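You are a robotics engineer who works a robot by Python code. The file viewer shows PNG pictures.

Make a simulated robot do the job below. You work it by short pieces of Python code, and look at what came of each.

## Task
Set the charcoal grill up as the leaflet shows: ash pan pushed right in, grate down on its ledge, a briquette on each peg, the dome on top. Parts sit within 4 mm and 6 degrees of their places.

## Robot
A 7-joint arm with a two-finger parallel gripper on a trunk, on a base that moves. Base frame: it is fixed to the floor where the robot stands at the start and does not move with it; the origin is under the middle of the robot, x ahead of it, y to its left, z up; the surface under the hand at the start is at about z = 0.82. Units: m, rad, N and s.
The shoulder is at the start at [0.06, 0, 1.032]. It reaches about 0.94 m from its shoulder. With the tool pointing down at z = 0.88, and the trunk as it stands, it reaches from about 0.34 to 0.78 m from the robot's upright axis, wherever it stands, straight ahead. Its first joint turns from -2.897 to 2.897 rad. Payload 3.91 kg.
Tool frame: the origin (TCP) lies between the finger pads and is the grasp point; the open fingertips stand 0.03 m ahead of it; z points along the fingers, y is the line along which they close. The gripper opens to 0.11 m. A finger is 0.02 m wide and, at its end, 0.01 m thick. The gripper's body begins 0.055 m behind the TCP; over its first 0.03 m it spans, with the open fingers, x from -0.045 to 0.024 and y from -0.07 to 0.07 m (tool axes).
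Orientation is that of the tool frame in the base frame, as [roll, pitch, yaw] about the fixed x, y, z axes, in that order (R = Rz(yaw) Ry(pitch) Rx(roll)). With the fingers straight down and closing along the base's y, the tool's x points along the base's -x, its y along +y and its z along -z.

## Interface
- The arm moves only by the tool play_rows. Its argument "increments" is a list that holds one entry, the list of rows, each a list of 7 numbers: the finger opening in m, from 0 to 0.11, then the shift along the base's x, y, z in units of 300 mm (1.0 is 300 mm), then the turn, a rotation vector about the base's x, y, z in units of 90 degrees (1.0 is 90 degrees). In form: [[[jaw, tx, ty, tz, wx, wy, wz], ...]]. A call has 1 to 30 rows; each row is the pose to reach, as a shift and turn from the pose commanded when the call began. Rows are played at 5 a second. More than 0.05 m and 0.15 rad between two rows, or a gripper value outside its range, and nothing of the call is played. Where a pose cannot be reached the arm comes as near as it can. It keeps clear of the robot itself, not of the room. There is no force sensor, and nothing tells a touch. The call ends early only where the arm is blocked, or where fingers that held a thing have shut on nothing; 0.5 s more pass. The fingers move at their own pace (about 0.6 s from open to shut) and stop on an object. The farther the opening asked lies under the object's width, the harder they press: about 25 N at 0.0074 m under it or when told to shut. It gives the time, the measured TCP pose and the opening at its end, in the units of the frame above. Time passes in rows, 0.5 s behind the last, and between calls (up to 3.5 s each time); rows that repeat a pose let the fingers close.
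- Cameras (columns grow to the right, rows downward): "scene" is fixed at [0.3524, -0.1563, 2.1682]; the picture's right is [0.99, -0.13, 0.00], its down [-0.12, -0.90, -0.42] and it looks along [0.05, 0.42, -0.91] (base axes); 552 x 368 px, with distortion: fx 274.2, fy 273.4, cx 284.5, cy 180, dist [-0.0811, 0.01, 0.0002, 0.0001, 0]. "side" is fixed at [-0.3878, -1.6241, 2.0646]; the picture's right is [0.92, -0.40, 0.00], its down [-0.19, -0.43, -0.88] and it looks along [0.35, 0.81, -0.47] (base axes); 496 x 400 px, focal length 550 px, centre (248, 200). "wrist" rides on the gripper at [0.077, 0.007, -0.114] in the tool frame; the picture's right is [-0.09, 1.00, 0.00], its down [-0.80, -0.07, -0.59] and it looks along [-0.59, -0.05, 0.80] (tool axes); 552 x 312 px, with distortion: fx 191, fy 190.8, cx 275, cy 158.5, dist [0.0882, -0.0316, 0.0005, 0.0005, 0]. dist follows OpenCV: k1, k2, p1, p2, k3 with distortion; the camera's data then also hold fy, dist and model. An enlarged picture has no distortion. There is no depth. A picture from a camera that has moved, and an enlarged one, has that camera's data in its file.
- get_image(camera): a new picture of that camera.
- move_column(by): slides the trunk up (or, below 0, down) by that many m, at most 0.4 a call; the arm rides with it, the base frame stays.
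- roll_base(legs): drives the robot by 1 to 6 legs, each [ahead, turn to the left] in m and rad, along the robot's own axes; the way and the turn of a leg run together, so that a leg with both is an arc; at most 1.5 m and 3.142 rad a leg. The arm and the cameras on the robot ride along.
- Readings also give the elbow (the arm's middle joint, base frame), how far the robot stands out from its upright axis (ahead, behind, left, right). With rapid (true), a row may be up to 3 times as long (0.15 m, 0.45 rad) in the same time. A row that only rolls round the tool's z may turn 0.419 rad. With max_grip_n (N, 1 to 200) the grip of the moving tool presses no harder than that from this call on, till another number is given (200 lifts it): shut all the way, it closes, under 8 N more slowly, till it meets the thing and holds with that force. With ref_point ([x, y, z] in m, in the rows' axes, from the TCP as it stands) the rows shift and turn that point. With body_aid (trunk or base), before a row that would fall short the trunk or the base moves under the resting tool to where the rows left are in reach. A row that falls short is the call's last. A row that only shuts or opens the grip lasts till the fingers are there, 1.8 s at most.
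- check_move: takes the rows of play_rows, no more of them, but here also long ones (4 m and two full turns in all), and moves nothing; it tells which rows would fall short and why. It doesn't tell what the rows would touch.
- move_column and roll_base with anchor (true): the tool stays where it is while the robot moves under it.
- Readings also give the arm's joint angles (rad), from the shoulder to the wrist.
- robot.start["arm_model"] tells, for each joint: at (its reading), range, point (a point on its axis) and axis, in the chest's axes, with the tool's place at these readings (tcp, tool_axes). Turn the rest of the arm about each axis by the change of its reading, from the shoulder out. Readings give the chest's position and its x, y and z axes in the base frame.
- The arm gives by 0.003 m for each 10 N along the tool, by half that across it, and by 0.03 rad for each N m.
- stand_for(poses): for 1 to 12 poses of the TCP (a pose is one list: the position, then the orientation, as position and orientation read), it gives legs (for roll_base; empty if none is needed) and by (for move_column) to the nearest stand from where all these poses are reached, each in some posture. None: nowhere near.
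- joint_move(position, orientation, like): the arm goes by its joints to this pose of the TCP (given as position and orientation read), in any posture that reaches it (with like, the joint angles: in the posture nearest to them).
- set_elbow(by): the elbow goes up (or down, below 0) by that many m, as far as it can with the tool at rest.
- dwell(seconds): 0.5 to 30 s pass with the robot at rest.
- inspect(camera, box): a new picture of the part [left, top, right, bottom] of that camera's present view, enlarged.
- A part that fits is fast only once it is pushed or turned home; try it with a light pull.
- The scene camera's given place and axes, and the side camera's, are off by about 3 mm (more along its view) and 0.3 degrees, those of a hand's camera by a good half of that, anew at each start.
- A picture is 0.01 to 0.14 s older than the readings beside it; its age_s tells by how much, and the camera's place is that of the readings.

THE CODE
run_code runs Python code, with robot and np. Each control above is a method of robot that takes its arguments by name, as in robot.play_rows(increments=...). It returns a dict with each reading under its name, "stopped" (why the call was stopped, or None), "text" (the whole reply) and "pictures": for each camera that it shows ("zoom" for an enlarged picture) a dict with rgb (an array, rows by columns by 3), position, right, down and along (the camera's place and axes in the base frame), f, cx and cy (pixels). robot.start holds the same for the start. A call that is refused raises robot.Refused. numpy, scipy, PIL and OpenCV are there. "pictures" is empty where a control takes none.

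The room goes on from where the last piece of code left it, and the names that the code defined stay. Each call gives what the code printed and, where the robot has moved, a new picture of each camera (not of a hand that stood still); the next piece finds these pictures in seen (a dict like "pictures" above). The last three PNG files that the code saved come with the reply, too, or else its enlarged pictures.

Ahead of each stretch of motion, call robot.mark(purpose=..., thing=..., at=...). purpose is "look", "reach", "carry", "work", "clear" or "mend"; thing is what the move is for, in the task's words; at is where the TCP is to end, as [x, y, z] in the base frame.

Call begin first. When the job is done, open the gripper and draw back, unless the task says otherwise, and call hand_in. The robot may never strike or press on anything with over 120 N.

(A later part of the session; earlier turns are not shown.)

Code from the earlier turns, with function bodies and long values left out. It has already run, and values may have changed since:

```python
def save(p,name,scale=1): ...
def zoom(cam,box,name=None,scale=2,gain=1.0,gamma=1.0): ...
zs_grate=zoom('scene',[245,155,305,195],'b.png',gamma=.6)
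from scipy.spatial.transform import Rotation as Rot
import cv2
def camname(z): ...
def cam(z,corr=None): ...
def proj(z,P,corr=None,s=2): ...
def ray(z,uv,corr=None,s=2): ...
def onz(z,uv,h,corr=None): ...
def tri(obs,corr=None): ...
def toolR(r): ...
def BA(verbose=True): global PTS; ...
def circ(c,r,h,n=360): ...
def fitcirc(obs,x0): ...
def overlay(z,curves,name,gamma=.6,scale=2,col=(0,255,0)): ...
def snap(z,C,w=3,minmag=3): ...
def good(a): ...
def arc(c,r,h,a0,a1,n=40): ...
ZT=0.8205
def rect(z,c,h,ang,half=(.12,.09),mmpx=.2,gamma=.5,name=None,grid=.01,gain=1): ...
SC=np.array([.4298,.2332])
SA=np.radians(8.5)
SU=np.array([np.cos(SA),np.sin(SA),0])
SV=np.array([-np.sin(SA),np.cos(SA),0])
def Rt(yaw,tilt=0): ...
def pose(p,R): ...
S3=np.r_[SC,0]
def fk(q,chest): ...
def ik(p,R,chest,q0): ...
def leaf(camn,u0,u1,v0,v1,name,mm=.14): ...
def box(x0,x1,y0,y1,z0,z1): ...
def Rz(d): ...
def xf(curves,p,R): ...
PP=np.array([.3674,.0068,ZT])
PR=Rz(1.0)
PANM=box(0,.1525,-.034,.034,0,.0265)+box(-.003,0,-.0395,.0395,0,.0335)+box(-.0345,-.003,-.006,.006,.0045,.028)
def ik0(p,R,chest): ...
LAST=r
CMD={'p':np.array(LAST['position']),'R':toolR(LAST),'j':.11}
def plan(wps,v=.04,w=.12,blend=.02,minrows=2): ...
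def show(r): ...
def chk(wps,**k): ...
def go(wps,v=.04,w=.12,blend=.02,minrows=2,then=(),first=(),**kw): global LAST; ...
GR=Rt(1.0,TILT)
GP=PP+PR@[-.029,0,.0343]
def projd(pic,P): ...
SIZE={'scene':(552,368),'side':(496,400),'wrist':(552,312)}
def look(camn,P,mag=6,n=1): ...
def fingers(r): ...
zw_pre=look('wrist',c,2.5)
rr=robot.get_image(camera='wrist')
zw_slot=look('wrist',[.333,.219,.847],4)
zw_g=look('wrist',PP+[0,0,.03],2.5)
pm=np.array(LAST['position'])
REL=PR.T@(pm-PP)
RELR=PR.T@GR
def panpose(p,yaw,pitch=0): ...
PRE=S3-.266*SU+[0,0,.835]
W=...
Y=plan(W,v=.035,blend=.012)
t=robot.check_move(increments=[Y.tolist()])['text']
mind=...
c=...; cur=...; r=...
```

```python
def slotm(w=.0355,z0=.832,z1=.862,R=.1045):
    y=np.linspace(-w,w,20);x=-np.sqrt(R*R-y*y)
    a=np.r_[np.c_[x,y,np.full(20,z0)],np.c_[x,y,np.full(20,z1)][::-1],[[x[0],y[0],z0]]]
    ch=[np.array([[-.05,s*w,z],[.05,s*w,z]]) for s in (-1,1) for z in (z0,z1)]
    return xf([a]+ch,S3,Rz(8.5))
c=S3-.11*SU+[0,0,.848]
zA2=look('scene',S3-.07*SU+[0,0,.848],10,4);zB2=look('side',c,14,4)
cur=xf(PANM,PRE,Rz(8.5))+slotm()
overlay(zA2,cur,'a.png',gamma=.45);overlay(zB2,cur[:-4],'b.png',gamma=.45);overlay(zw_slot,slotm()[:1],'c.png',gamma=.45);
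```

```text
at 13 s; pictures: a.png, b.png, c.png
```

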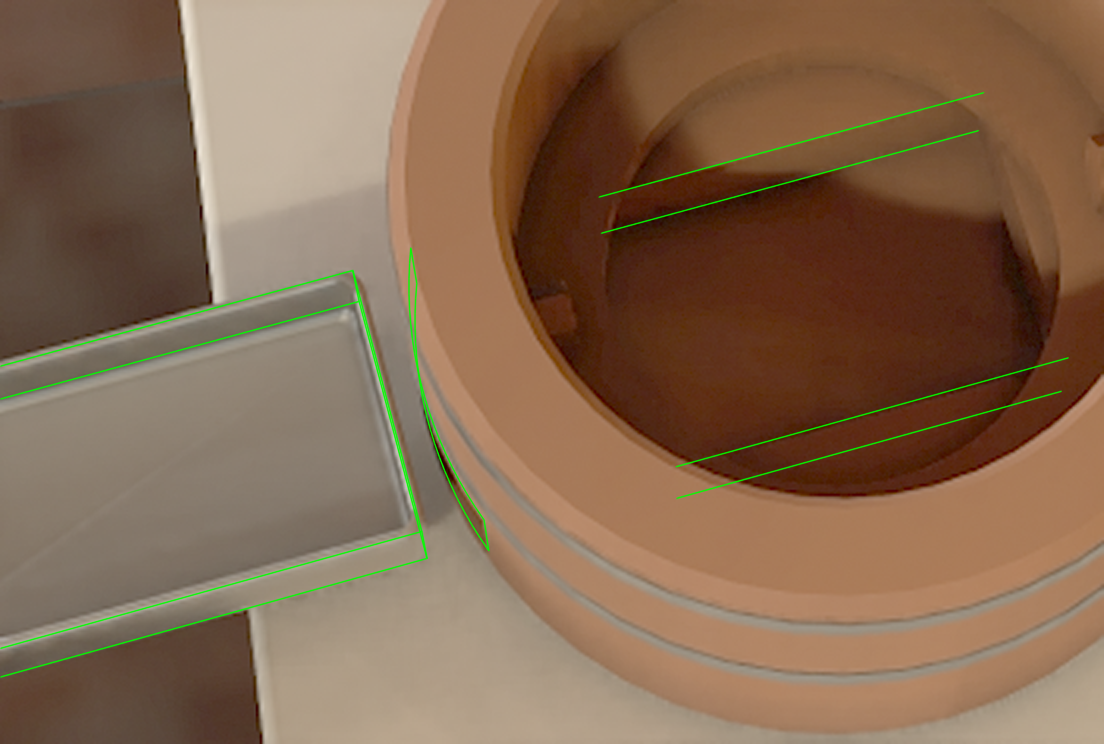

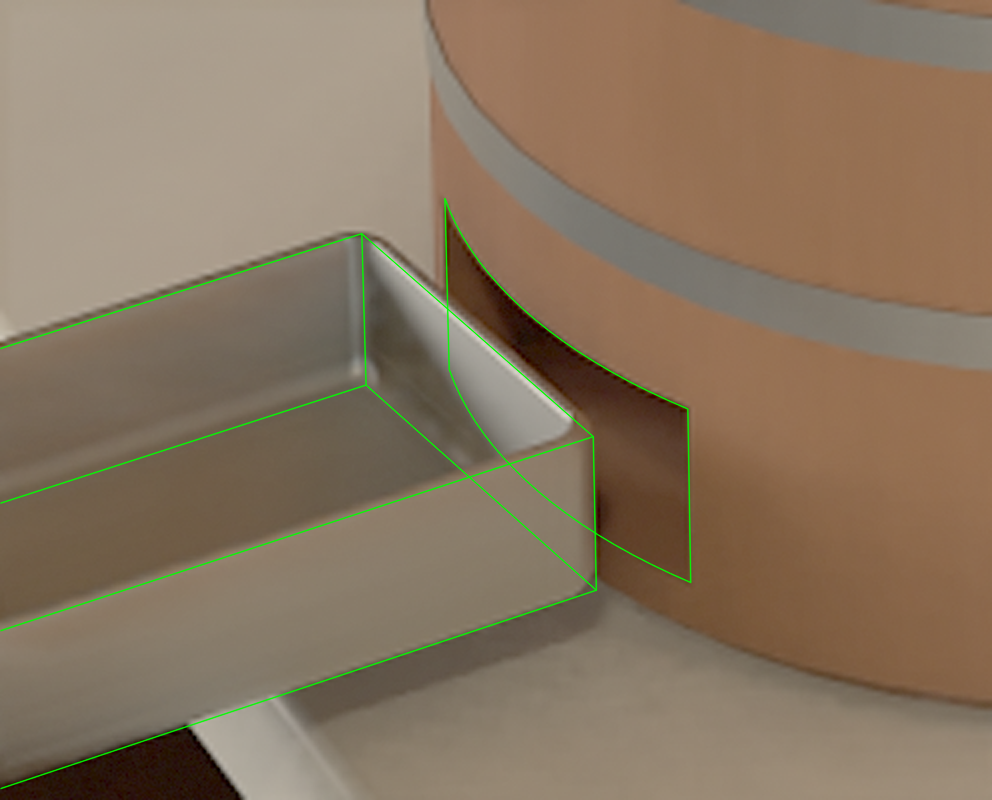

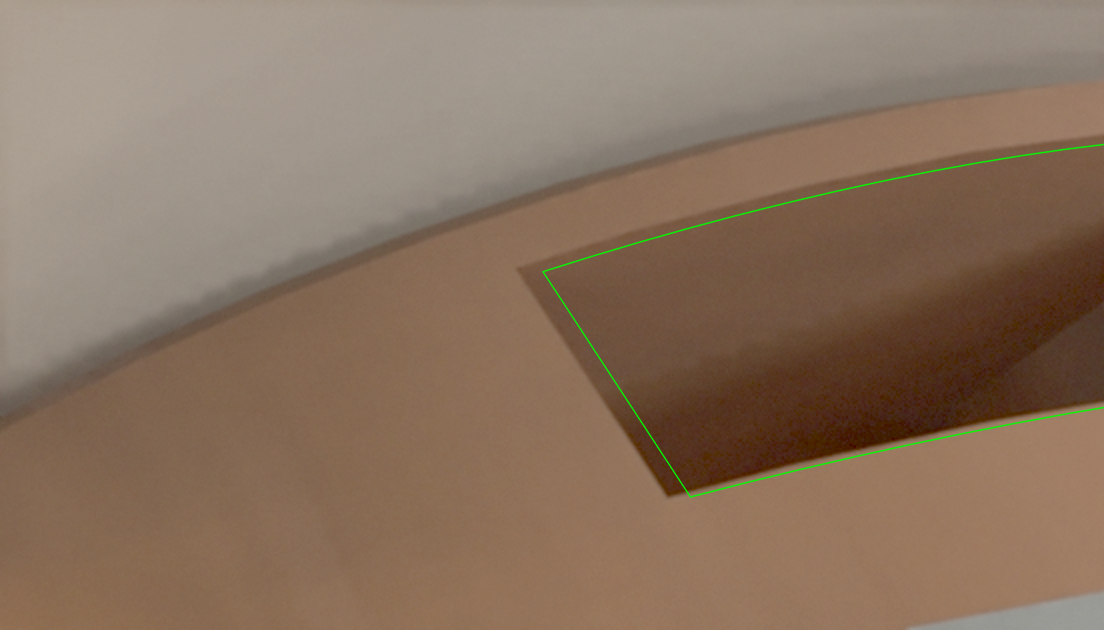

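```python
overlay(zB2,[],'b.png',gamma=.45)
zA3=look('scene',S3-.1*SU+[0,0,.848],6,6)
rect(zA3,(S3-.1*SU)[:2],.8615,SA,half=(.18,.06),mmpx=.25,name='a.png',gamma=.45,gain=1.3);
```

```text
at 13 s; pictures: b.png, a.png
```

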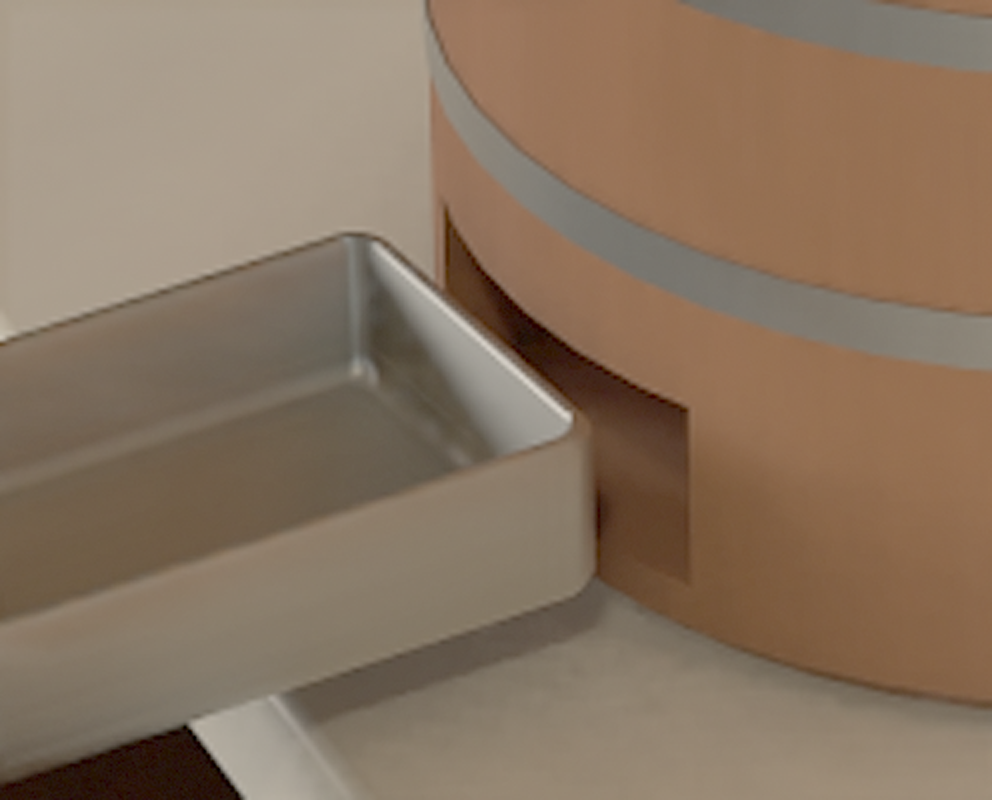

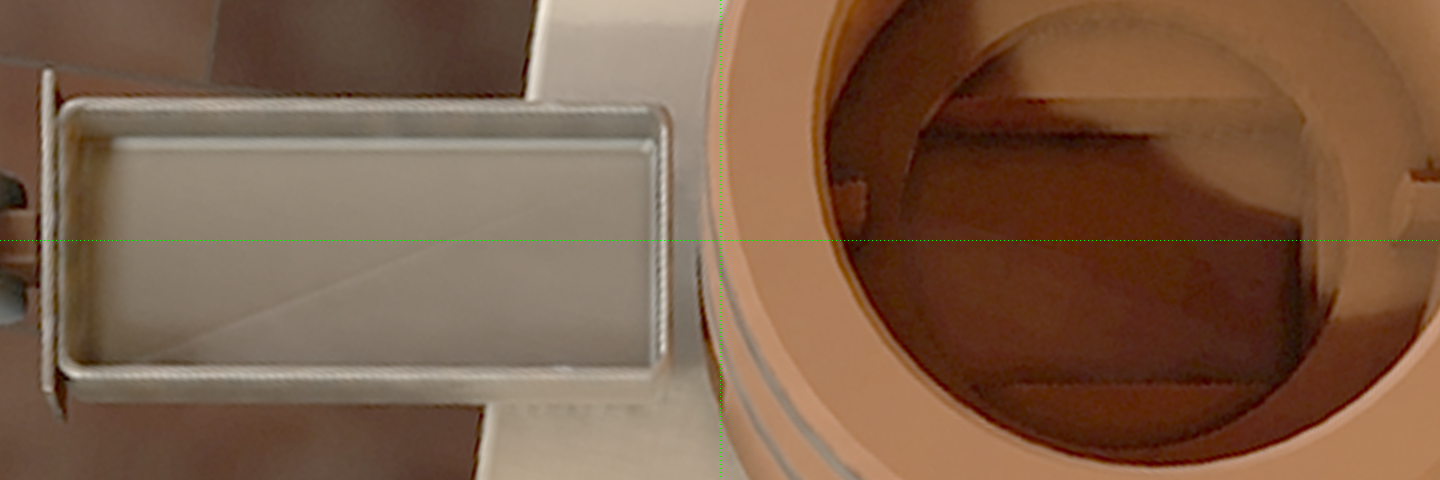

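```python
def about(p,R,dR,pt): return pt+dR@(p-pt),dR@R
tip=PRE+SU*.1525
p,R=about(CMD['p'],CMD['R'],Rz(.2),tip)
robot.mark(purpose='carry',thing='ash pan',at=(p+SU*.16).tolist())
r=go([(p+SU*.006+[0,0,-.0018],R,0)],minrows=2)
PAN=PRE+SU*.007;PAN[2]=.8337
c=S3-.11*SU+[0,0,.848]
zB2=look('side',c,14,4)
cur=xf(PANM,PAN,Rz(8.5))+slotm()
overlay(zB2,cur[:-4],'b.png',gamma=.45)
zA3=look('scene',S3-.1*SU+[0,0,.848],6,4)
rect(zA3,(S3-.1*SU)[:2],.8605,SA,half=(.18,.06),mmpx=.25,name='a.png',gamma=.45,gain=1.3);
```

```text
stop None t 13.3 pos [0.1394, 0.1896, 0.8704] w 0.0137 q [-0.817, 0.016, -0.218, 2.374, -0.586, 0.365, 0.962] elbow [-0.1776, 0.0272, 1.2824] chest [-0.2711, -0.0006, 0.903]
 meas-cmd mm [-2.5  0.   0.8] deg [ 0.16  0.18 -0.32]
at 13 s; pictures: scene, wrist, side, b.png, a.png
```

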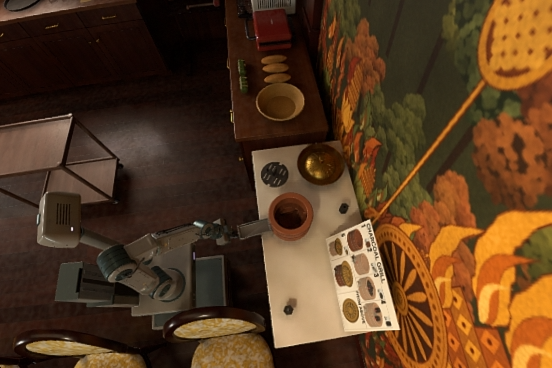

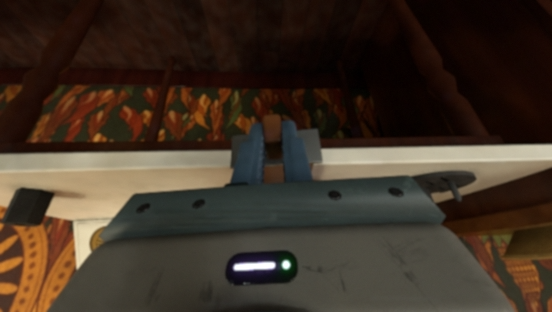

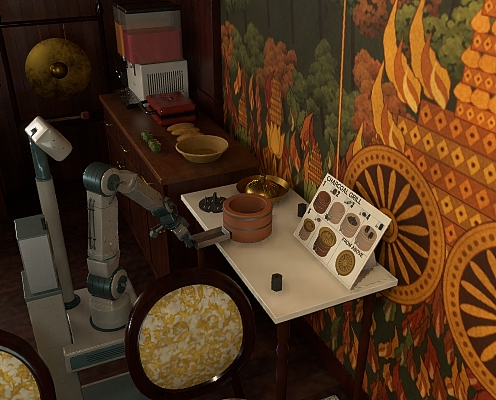

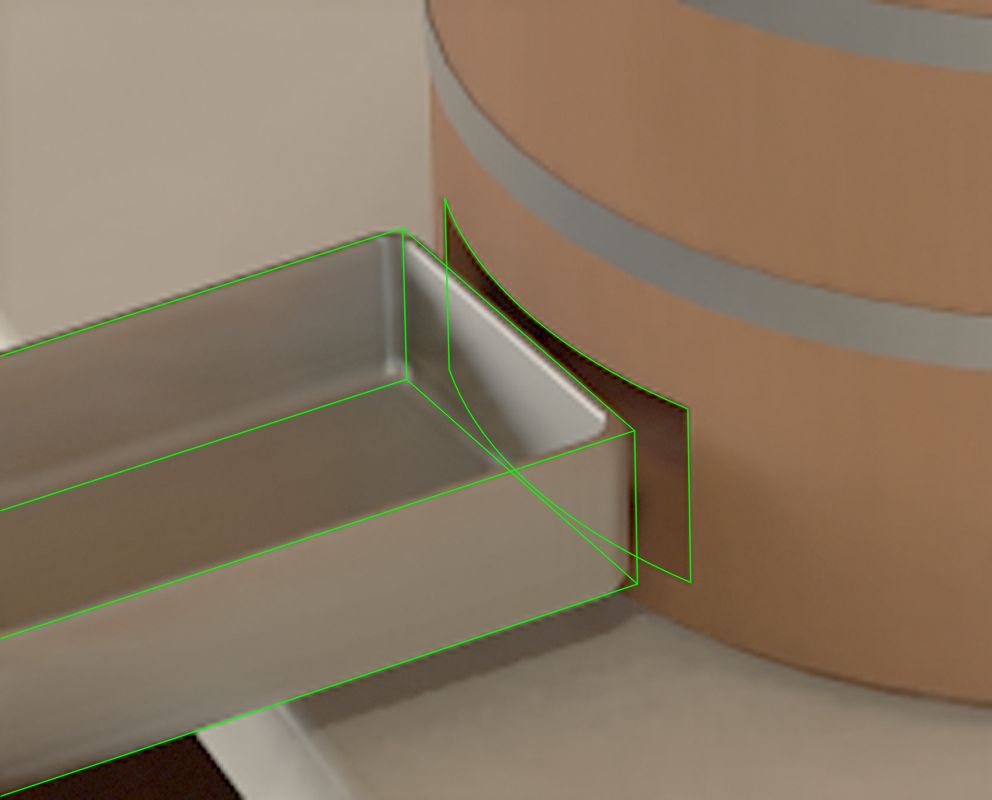

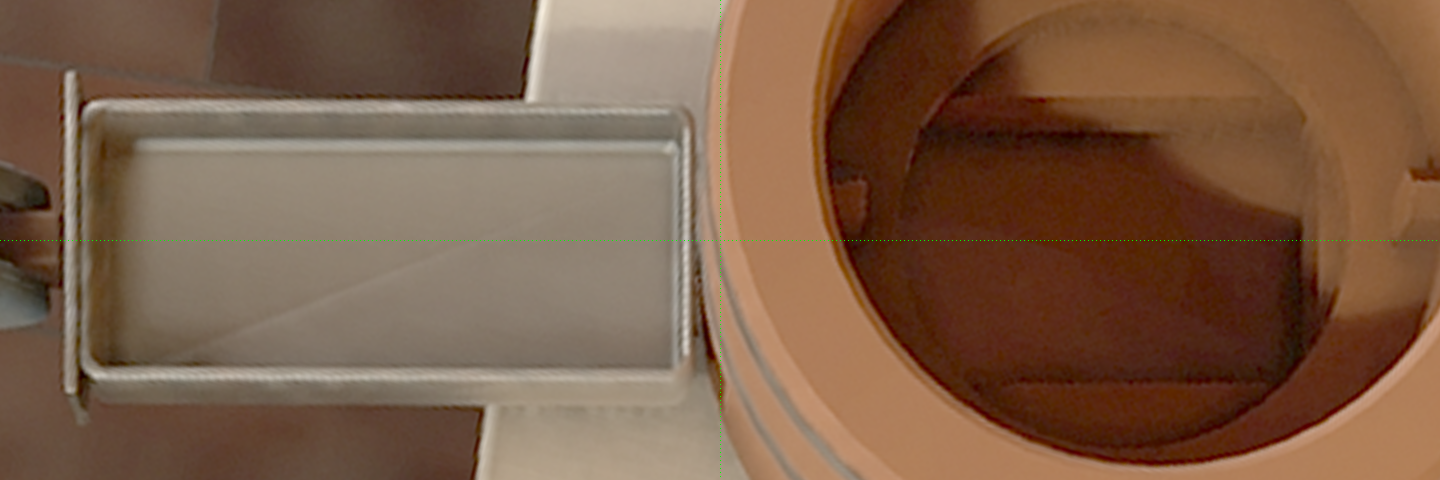

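```python
robot.mark(purpose='work',thing='ash pan',at=(CMD['p']+SU*.155).tolist())
r=go([(CMD['p']+SU*.022+SV*.0005,Rz(.1)@CMD['R'],0)],v=.008)
def panview(adv):
    global zA3,zB2
    PAN=PRE+SU*adv;PAN[2]=.8337
    zB2=look('side',S3-.13*SU+[0,0,.86],8,2)
    overlay(zB2,(xf(PANM,PAN,Rz(8.5))+slotm())[:-4],'b.png',gamma=.45)
    zA3=look('scene',S3-.06*SU+[0,0,.848],6,3)
    rect(zA3,(S3-.1*SU)[:2],.8605,SA,half=(.18,.06),mmpx=.25,name='a.png',gamma=.45,gain=1.3)
panview(.0285)
```

```text
stop None t 14.6 pos [0.1628, 0.1922, 0.8697] w 0.0137 q [-0.792, 0.063, -0.225, 2.321, -0.538, 0.351, 0.885] elbow [-0.1614, 0.0377, 1.2779] chest [-0.2711, -0.0006, 0.903]
 meas-cmd mm [-0.8 -1.1  0.1] deg [ 0.09 -0.06 -0.01]
at 15 s; pictures: scene, wrist, side, b.png, a.png
```

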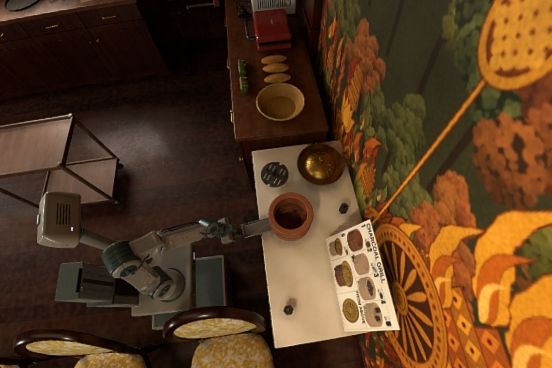

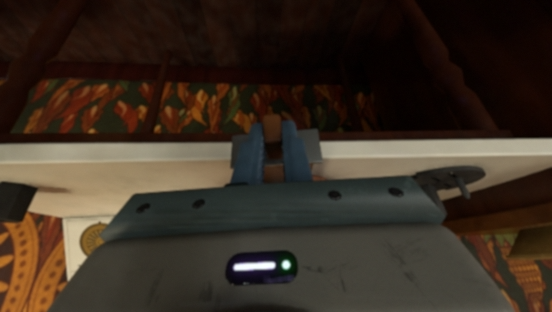

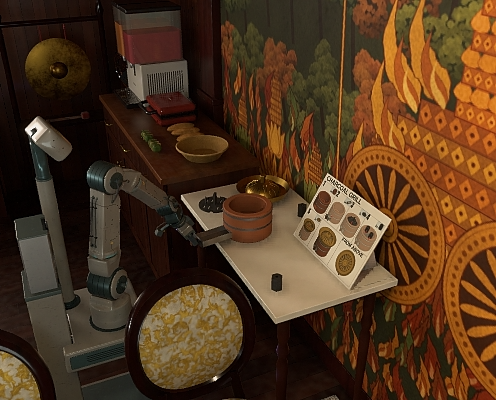

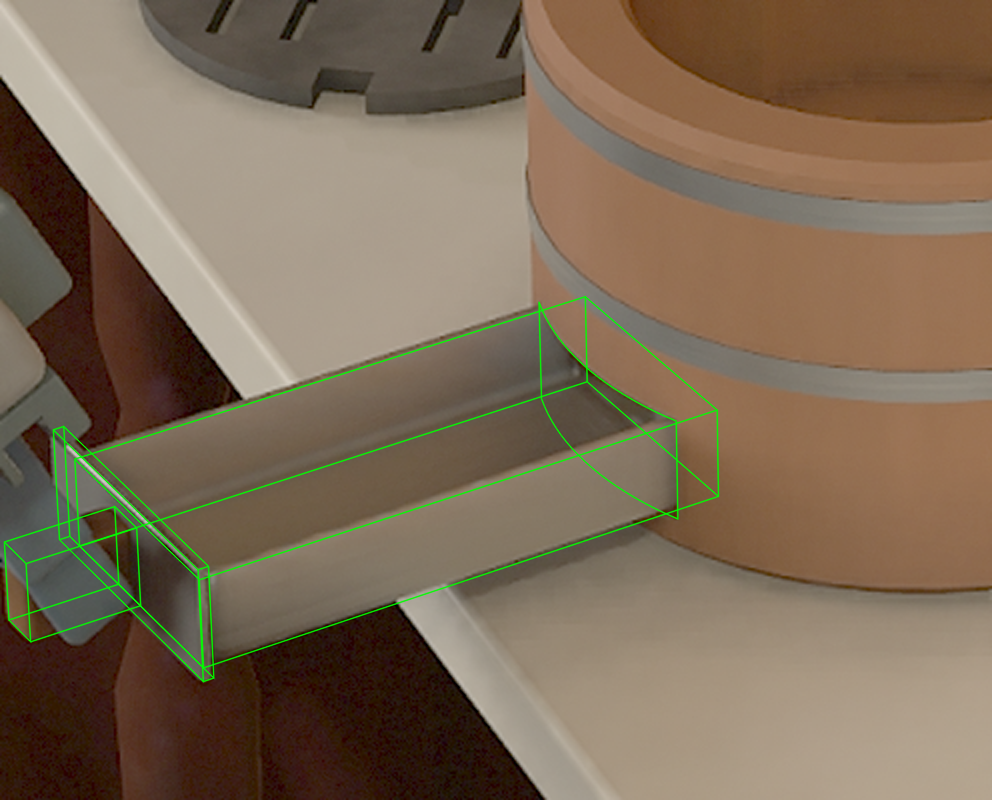

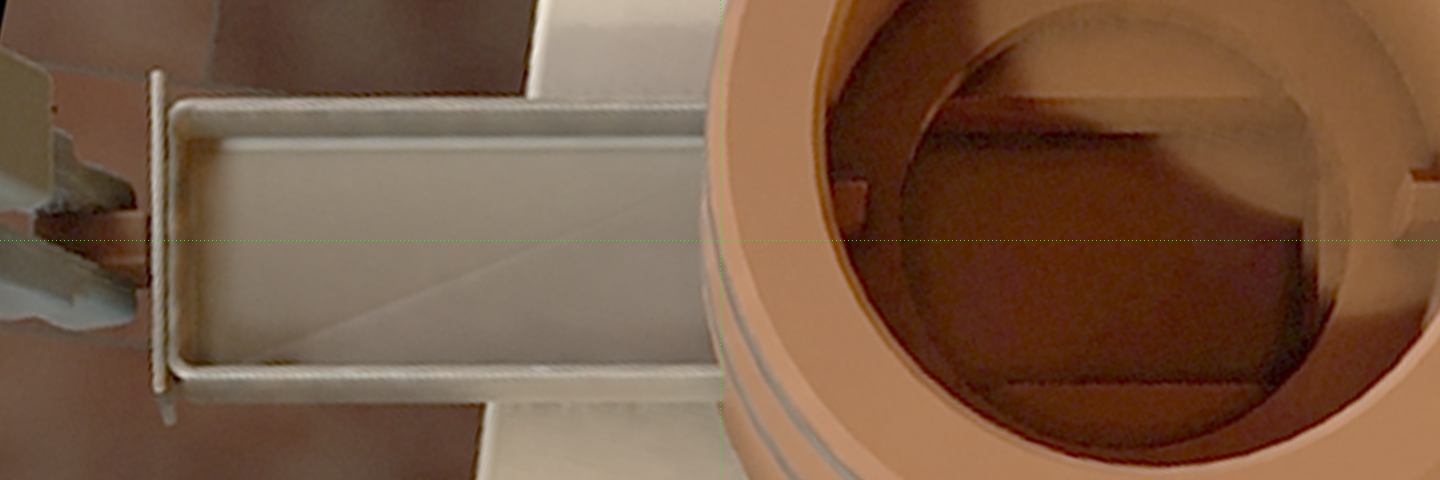

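```python
r=go([(CMD['p']+SU*.128-SV*.0003+[0,0,-.0004],CMD['R'],0)],v=.015)
panview(.0285+.128)
```

```text
stop None t 17.2 pos [0.2871, 0.2112, 0.8699] w 0.0137 q [-0.595, 0.33, -0.166, 1.955, -0.216, 0.398, 0.475] elbow [-0.0764, 0.0859, 1.2491] chest [-0.2712, -0.0007, 0.9037]
 meas-cmd mm [-3.1 -0.7  0.7] deg [ 0.14 -0.05  0.01]
at 17 s; pictures: scene, wrist, side, b.png, a.png
```

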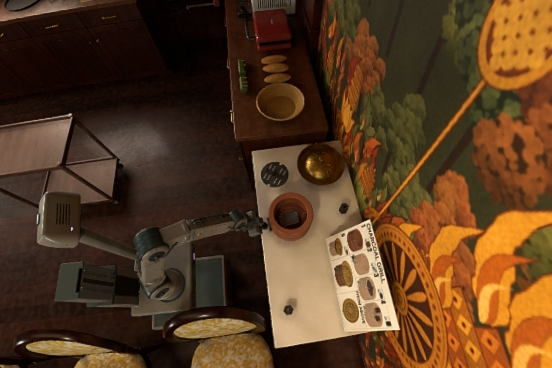

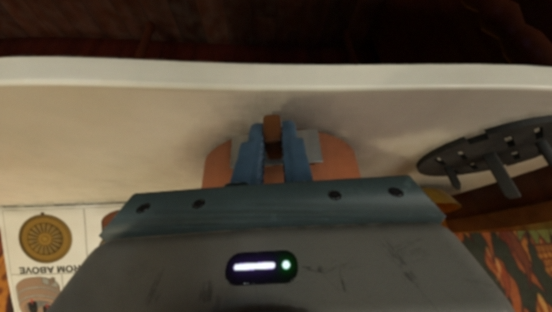

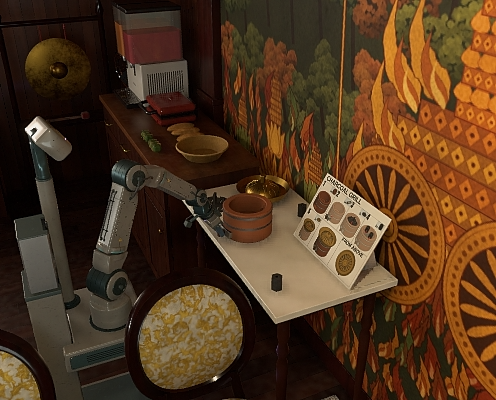

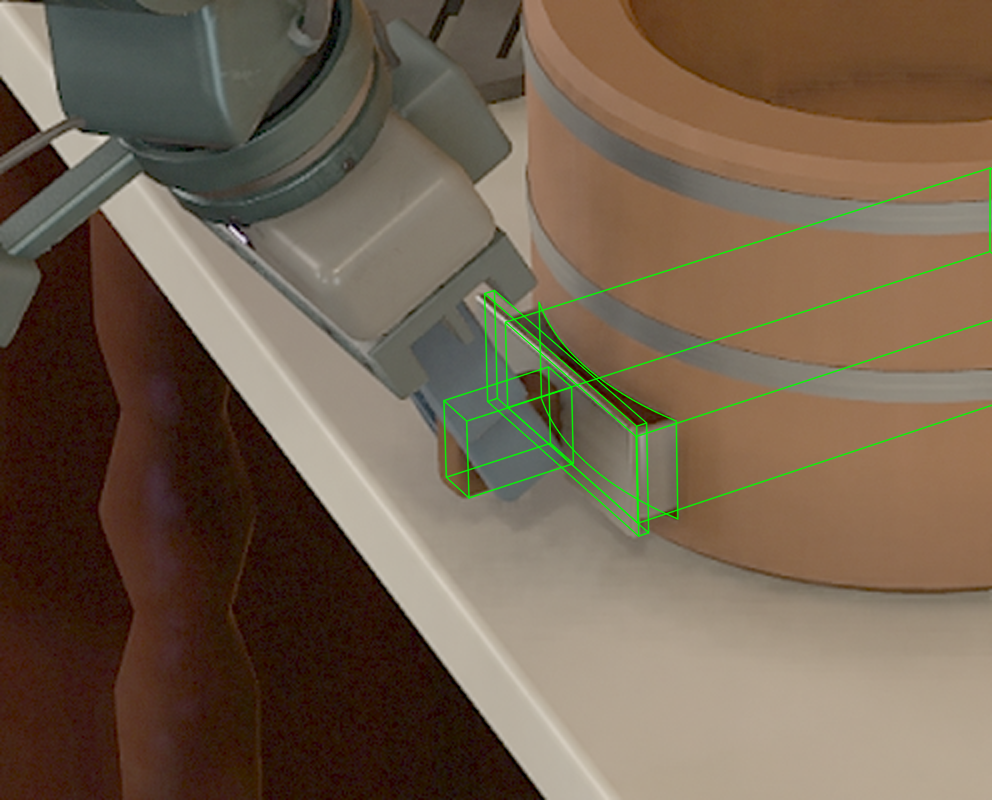

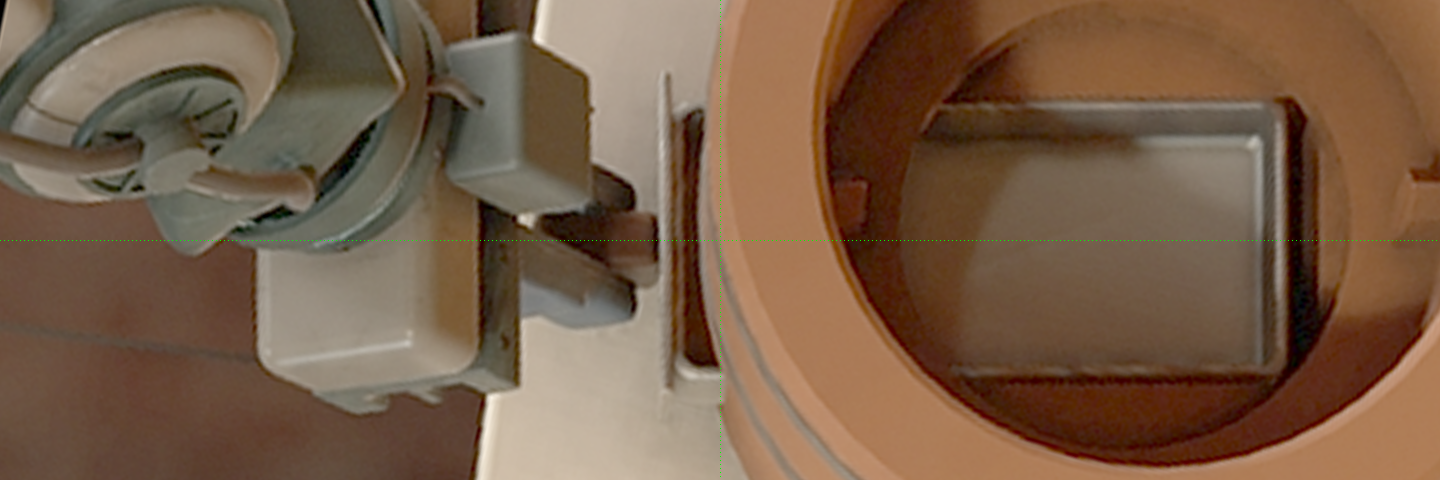

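```python
r=go([(CMD['p']+SU*.0085+[0,0,-.0008],CMD['R'],0)],v=.005)
panview(.266-.1045)
```

```text
stop None t 18.1 pos [0.2942, 0.2132, 0.8687] w 0.0137 q [-0.579, 0.346, -0.155, 1.932, -0.204, 0.405, 0.457] elbow [-0.0714, 0.0882, 1.2473] chest [-0.2714, -0.0008, 0.9037]
 meas-cmd mm [-4.4  0.   0.3] deg [0.13 0.   0.07]
at 18 s; pictures: scene, wrist, side, b.png, a.png
```

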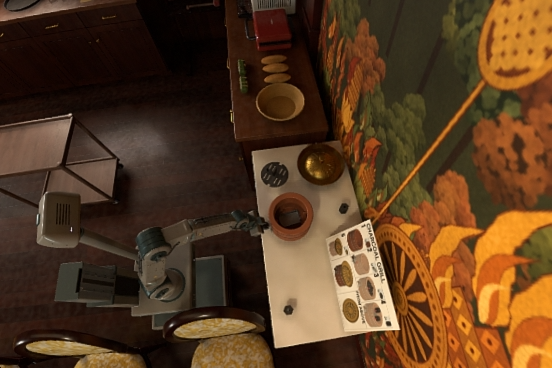

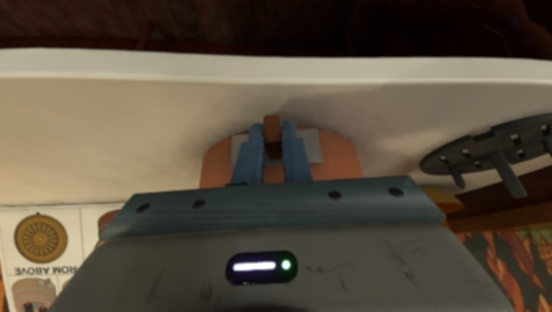

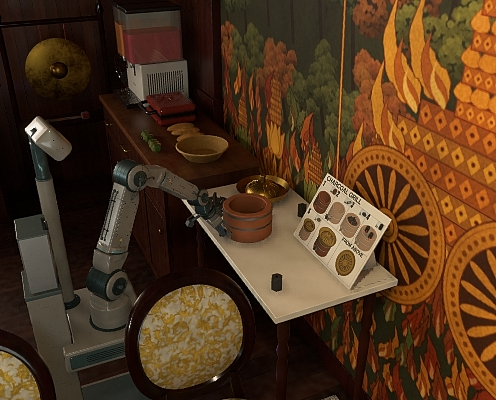

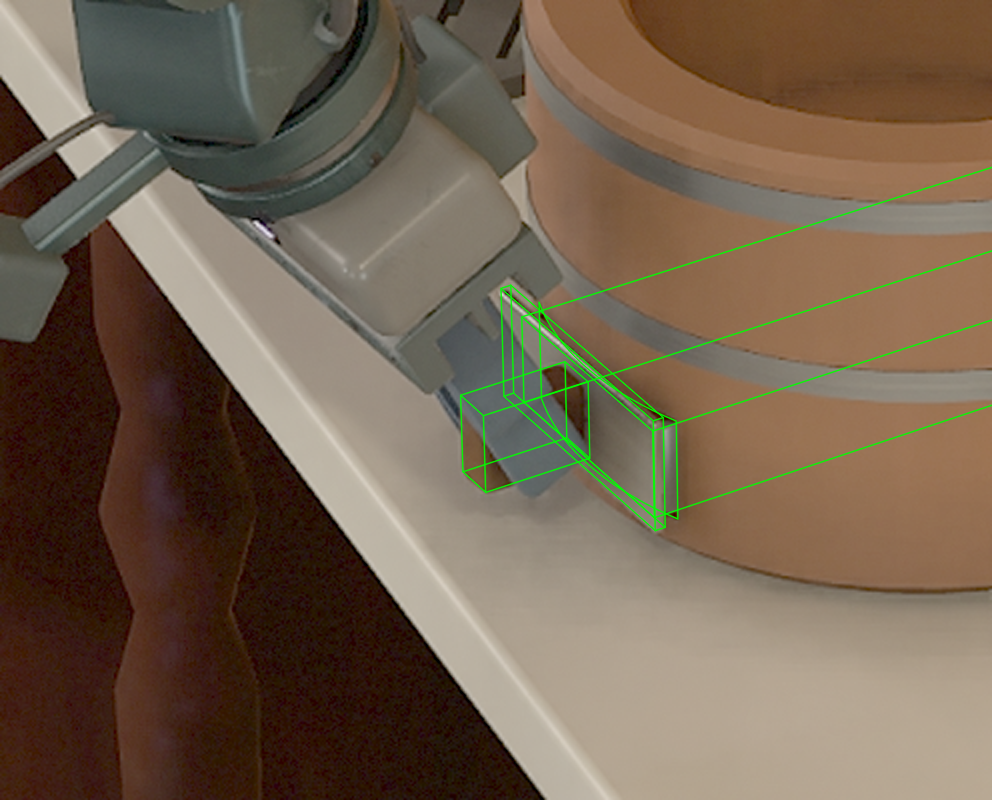

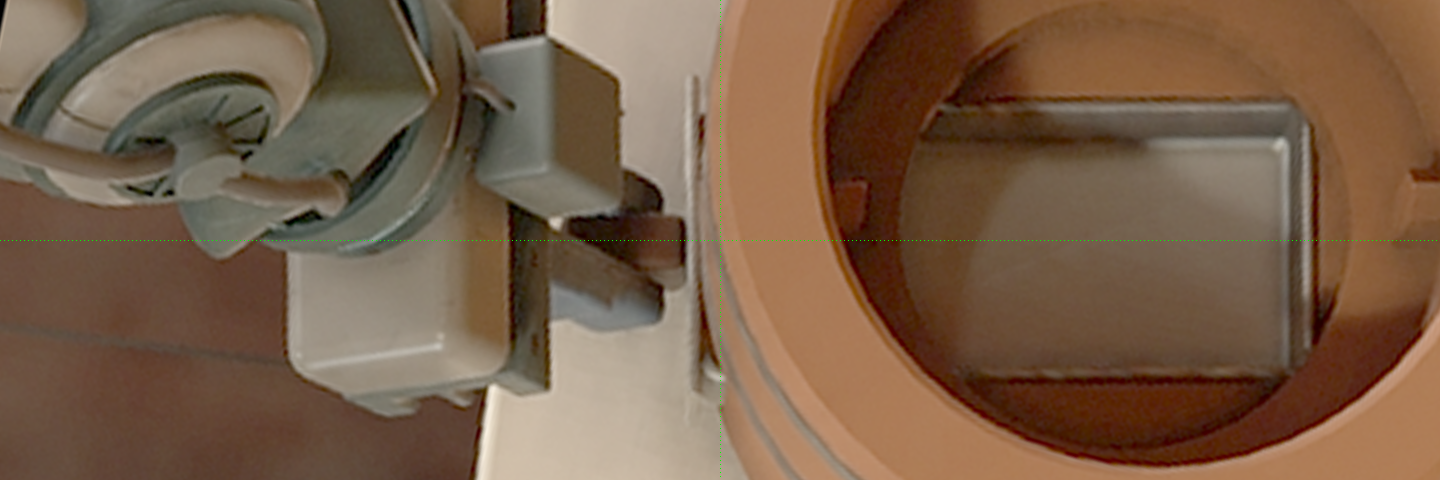

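```python
zprev=zA3
r=go([(CMD['p']+SU*.0015,CMD['R'],0)],minrows=1)
panview(.266-.1045)
def shift(a,b,box):
    A=a[box[1]:box[3],box[0]:box[2]].mean(2).astype(np.float32);B=b[box[1]:box[3],box[0]:box[2]].mean(2).astype(np.float32)
    M=np.eye(2,3,dtype=np.float32);cc,M=cv2.findTransformECC(A,B,M,cv2.MOTION_TRANSLATION);return M[:,2],cc
a=rect(zprev,(S3-.1*SU)[:2],.8605,SA,half=(.18,.06),mmpx=.25);b=rect(zA3,(S3-.1*SU)[:2],.8605,SA,half=(.18,.06),mmpx=.25)
print('pan',shift(a,b,(1230,120,1308,360)),'stove',shift(a,b,(730,20,900,460)))
```

```text
stop None t 18.5 pos [0.2943, 0.2133, 0.8687] w 0.0137 q [-0.579, 0.347, -0.155, 1.93, -0.204, 0.405, 0.459] elbow [-0.0678, 0.0828, 1.2486] chest [-0.2719, -0.0009, 0.9037]
 meas-cmd mm [-5.8 -0.1  0.3] deg [ 0.13  0.   -0.04]
pan (array([0.1328, 0.1902], dtype=float32), 0.9939598575025417) stove (array([ 0.0033, -0.0137], dtype=float32), 0.999282816536743)
at 19 s; pictures: scene, wrist, side, b.png, a.png
```

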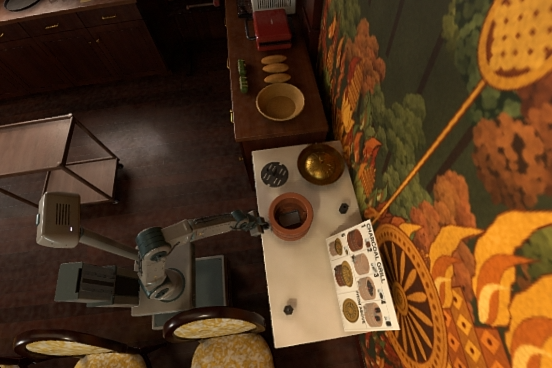

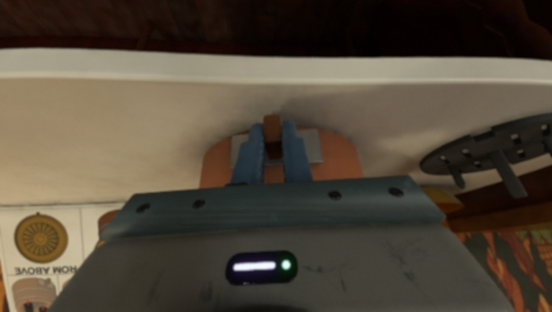

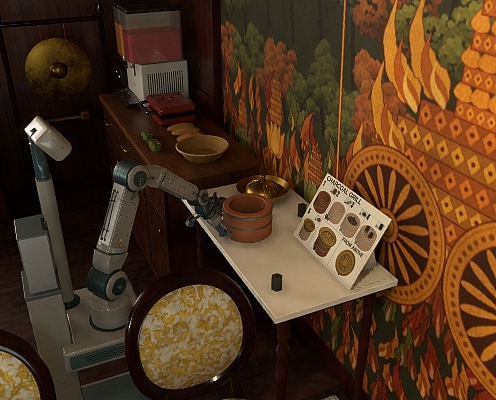

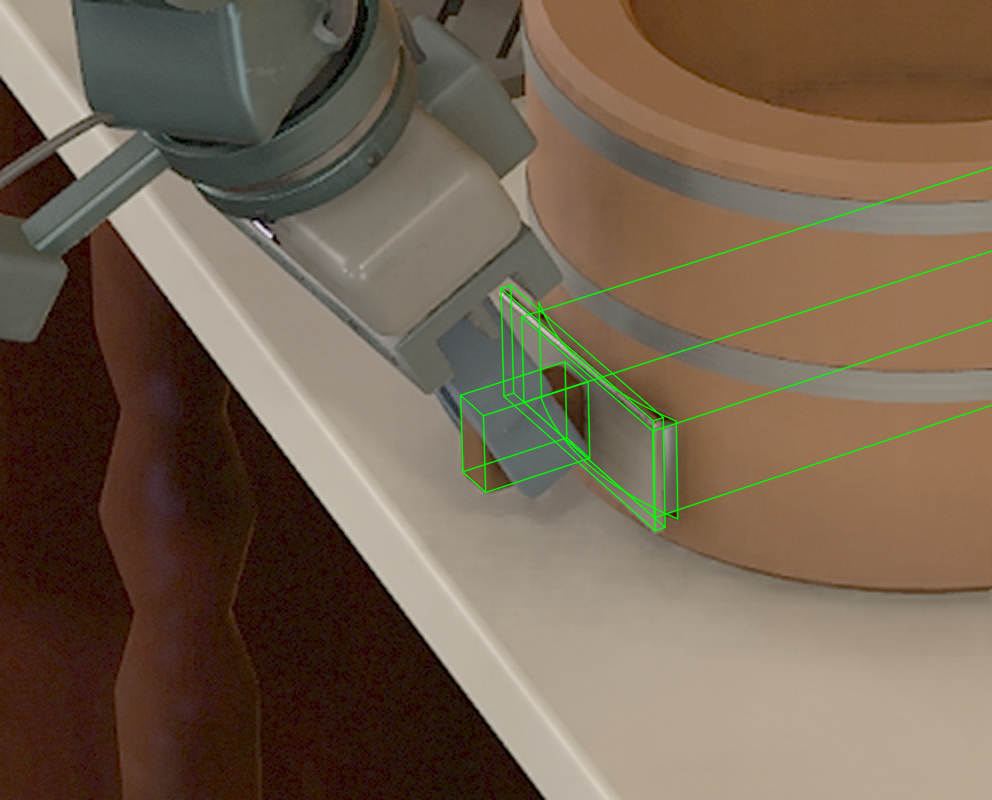

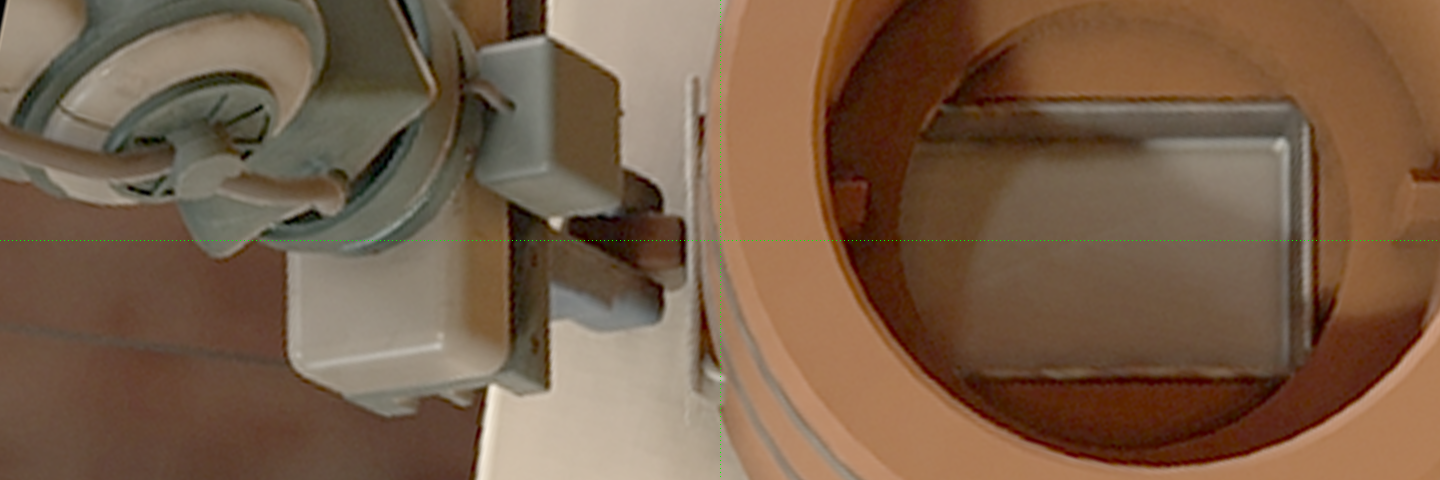

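```python
GC=np.array([.3804,.5014]);GA=56.1
p=CMD['p'].copy();R=CMD['R'].copy()
W=[(p-R[:,2]*.03-SU*.025,R,.036),([.18,.29,.945],Rt(22,18),.036),([.048,.5014,.945],Rt(GA),.036)]
robot.mark(purpose='clear',thing='ash pan',at=[.048,.501,.945])
Y=plan(W);t=robot.check_move(increments=[Y.tolist()])['text'];print(len(Y),t)
if 'every row' in t:
    r=go(W,first=[.036])
    panview(.266-.1045)
    b=rect(zA3,(S3-.1*SU)[:2],.8605,SA,half=(.18,.06),mmpx=.25)
    print('pan',shift(a,b,(1230,120,1308,360)))
```

```text
13 every row is in reach
stop None t 22.0 pos [0.0446, 0.5016, 0.9457] w 0.0354 q [-0.949, 0.513, 0.23, 1.36, -0.117, 1.279, 0.206] elbow [-0.091, 0.1837, 1.2148] chest [-0.2713, -0.0007, 0.9037]
 meas-cmd mm [-3.4  0.2  0.7] deg [ 0.16 -0.07 -0.15]
pan (array([-1.1951,  2.292 ], dtype=float32), 0.9751106124126376)
at 22 s; pictures: scene, wrist, side, b.png, a.png
```

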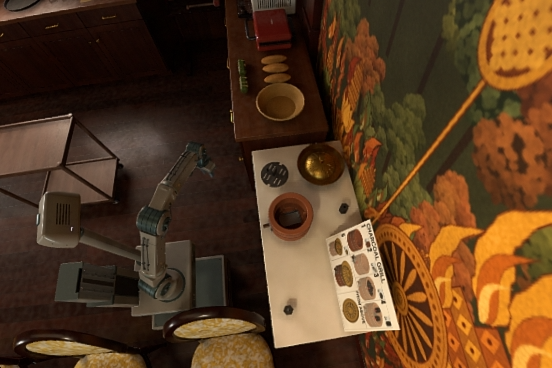

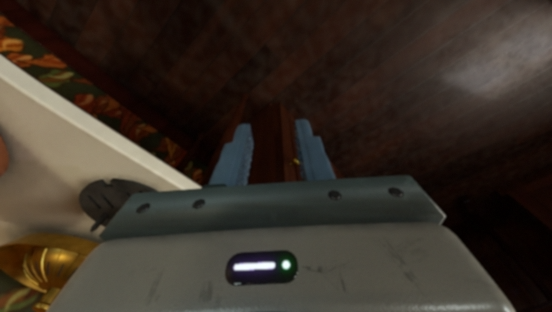

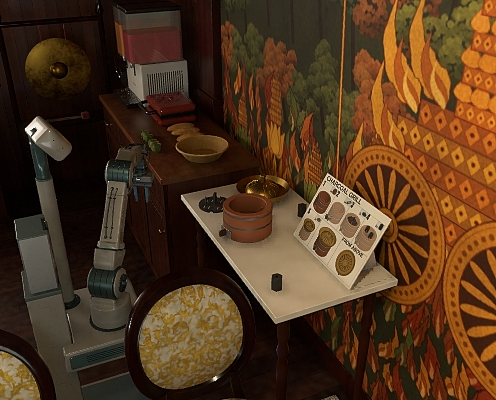

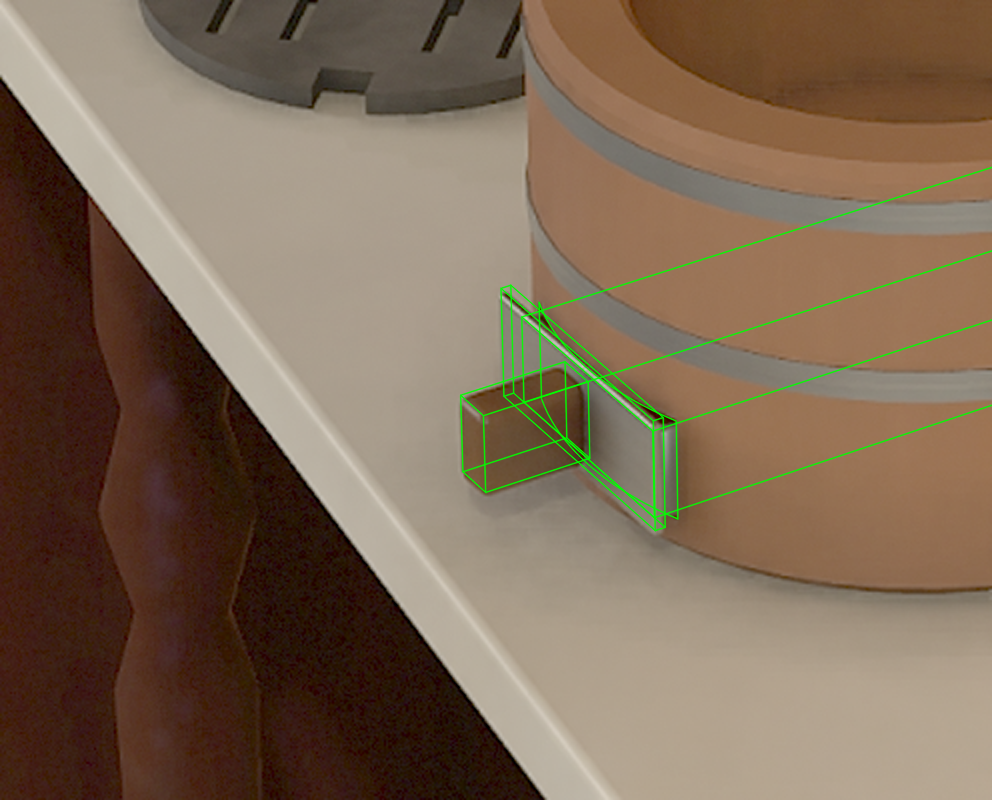

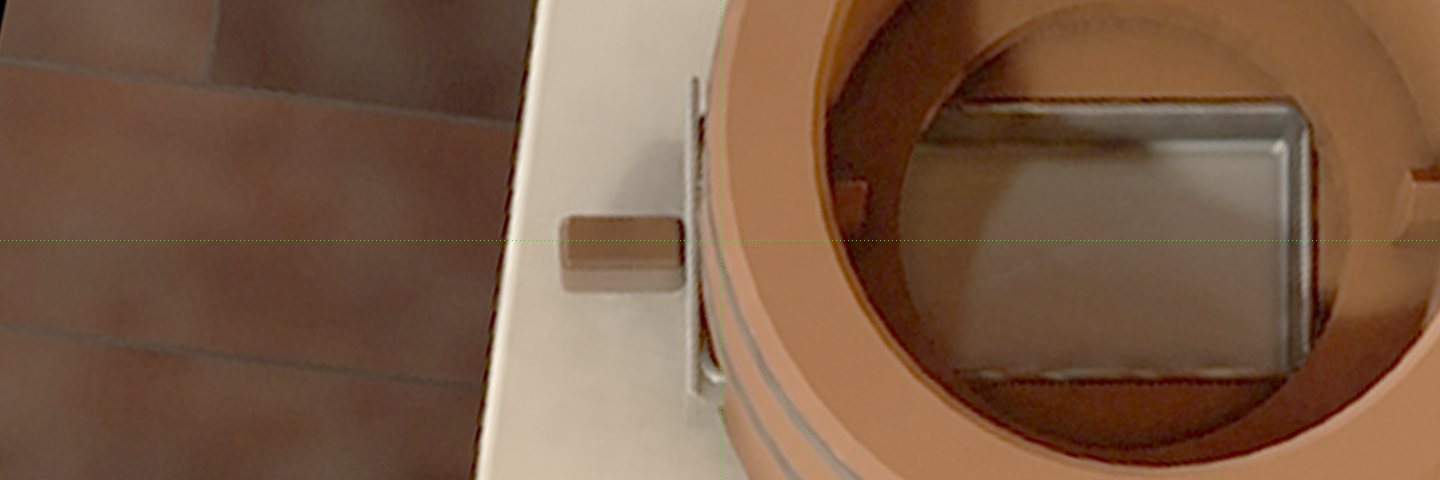

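```python
robot.mark(purpose='reach',thing='grate',at=[.3804,.5014,.88])
r=robot.roll_base(legs=[[.335,0]]);LAST=r;print(r['text'])
CMD.update(p=np.array(r['position']),R=toolR(r))
def gratem():
    R=.0757;a=np.degrees(np.arcsin(.0082/R))
    o=np.r_[arc([0,0],R,.008,a,180-a),[[-.064,.0082,.008],[-.064,-.0082,.008]],arc([0,0],R,.008,180+a,360-a),[[.064,-.0082,.008],[.064,.0082,.008]]];o=np.r_[o,o[:1]]
    return [o]+box(-.018,.018,-.006,.006,.008,.0615)+[circ([0,s*.0427],.005,.008,20) for s in(-1,1)]+[np.array([[0,s*.0427,.0415]]) for s in (-1,1)]
GRM=gratem()
cur=xf(GRM,np.r_[GC,ZT],Rz(GA))+fingers(r)
c=np.r_[GC,.87]
overlay(zs_grate,cur[:-12],'a.png');overlay(look('side',c,10),cur,'b.png');zw_gr2=look('wrist',c-[0,0,.02],2.2);overlay(zw_gr2,cur,'c.png');
```

```text
clock: 24.3
position: [0.374, 0.4988, 0.9464]
orientation: [3.139, 0.001, -2.169]
gripper_width: 0.0354
joint angles: [-0.949, 0.513, 0.232, 1.36, -0.117, 1.279, 0.206]
elbow: [0.2385, 0.1791, 1.2147]
trunk travel left (down, up): [-0.348, 0.262]
robot x, y, heading: [0.0579, 0.0, -0.005]
stands out: [0.375, 0.25, 0.554, 0.258]
chest position: [0.0561, -0.0001, 0.9034]
chest axes: [[1.0, -0.0065, 0.0], [0.0065, 1.0, -0.0003], [0.0, 0.0003, 1.0]]
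at 24 s; pictures: scene, wrist, side, a.png, b.png, c.png
```

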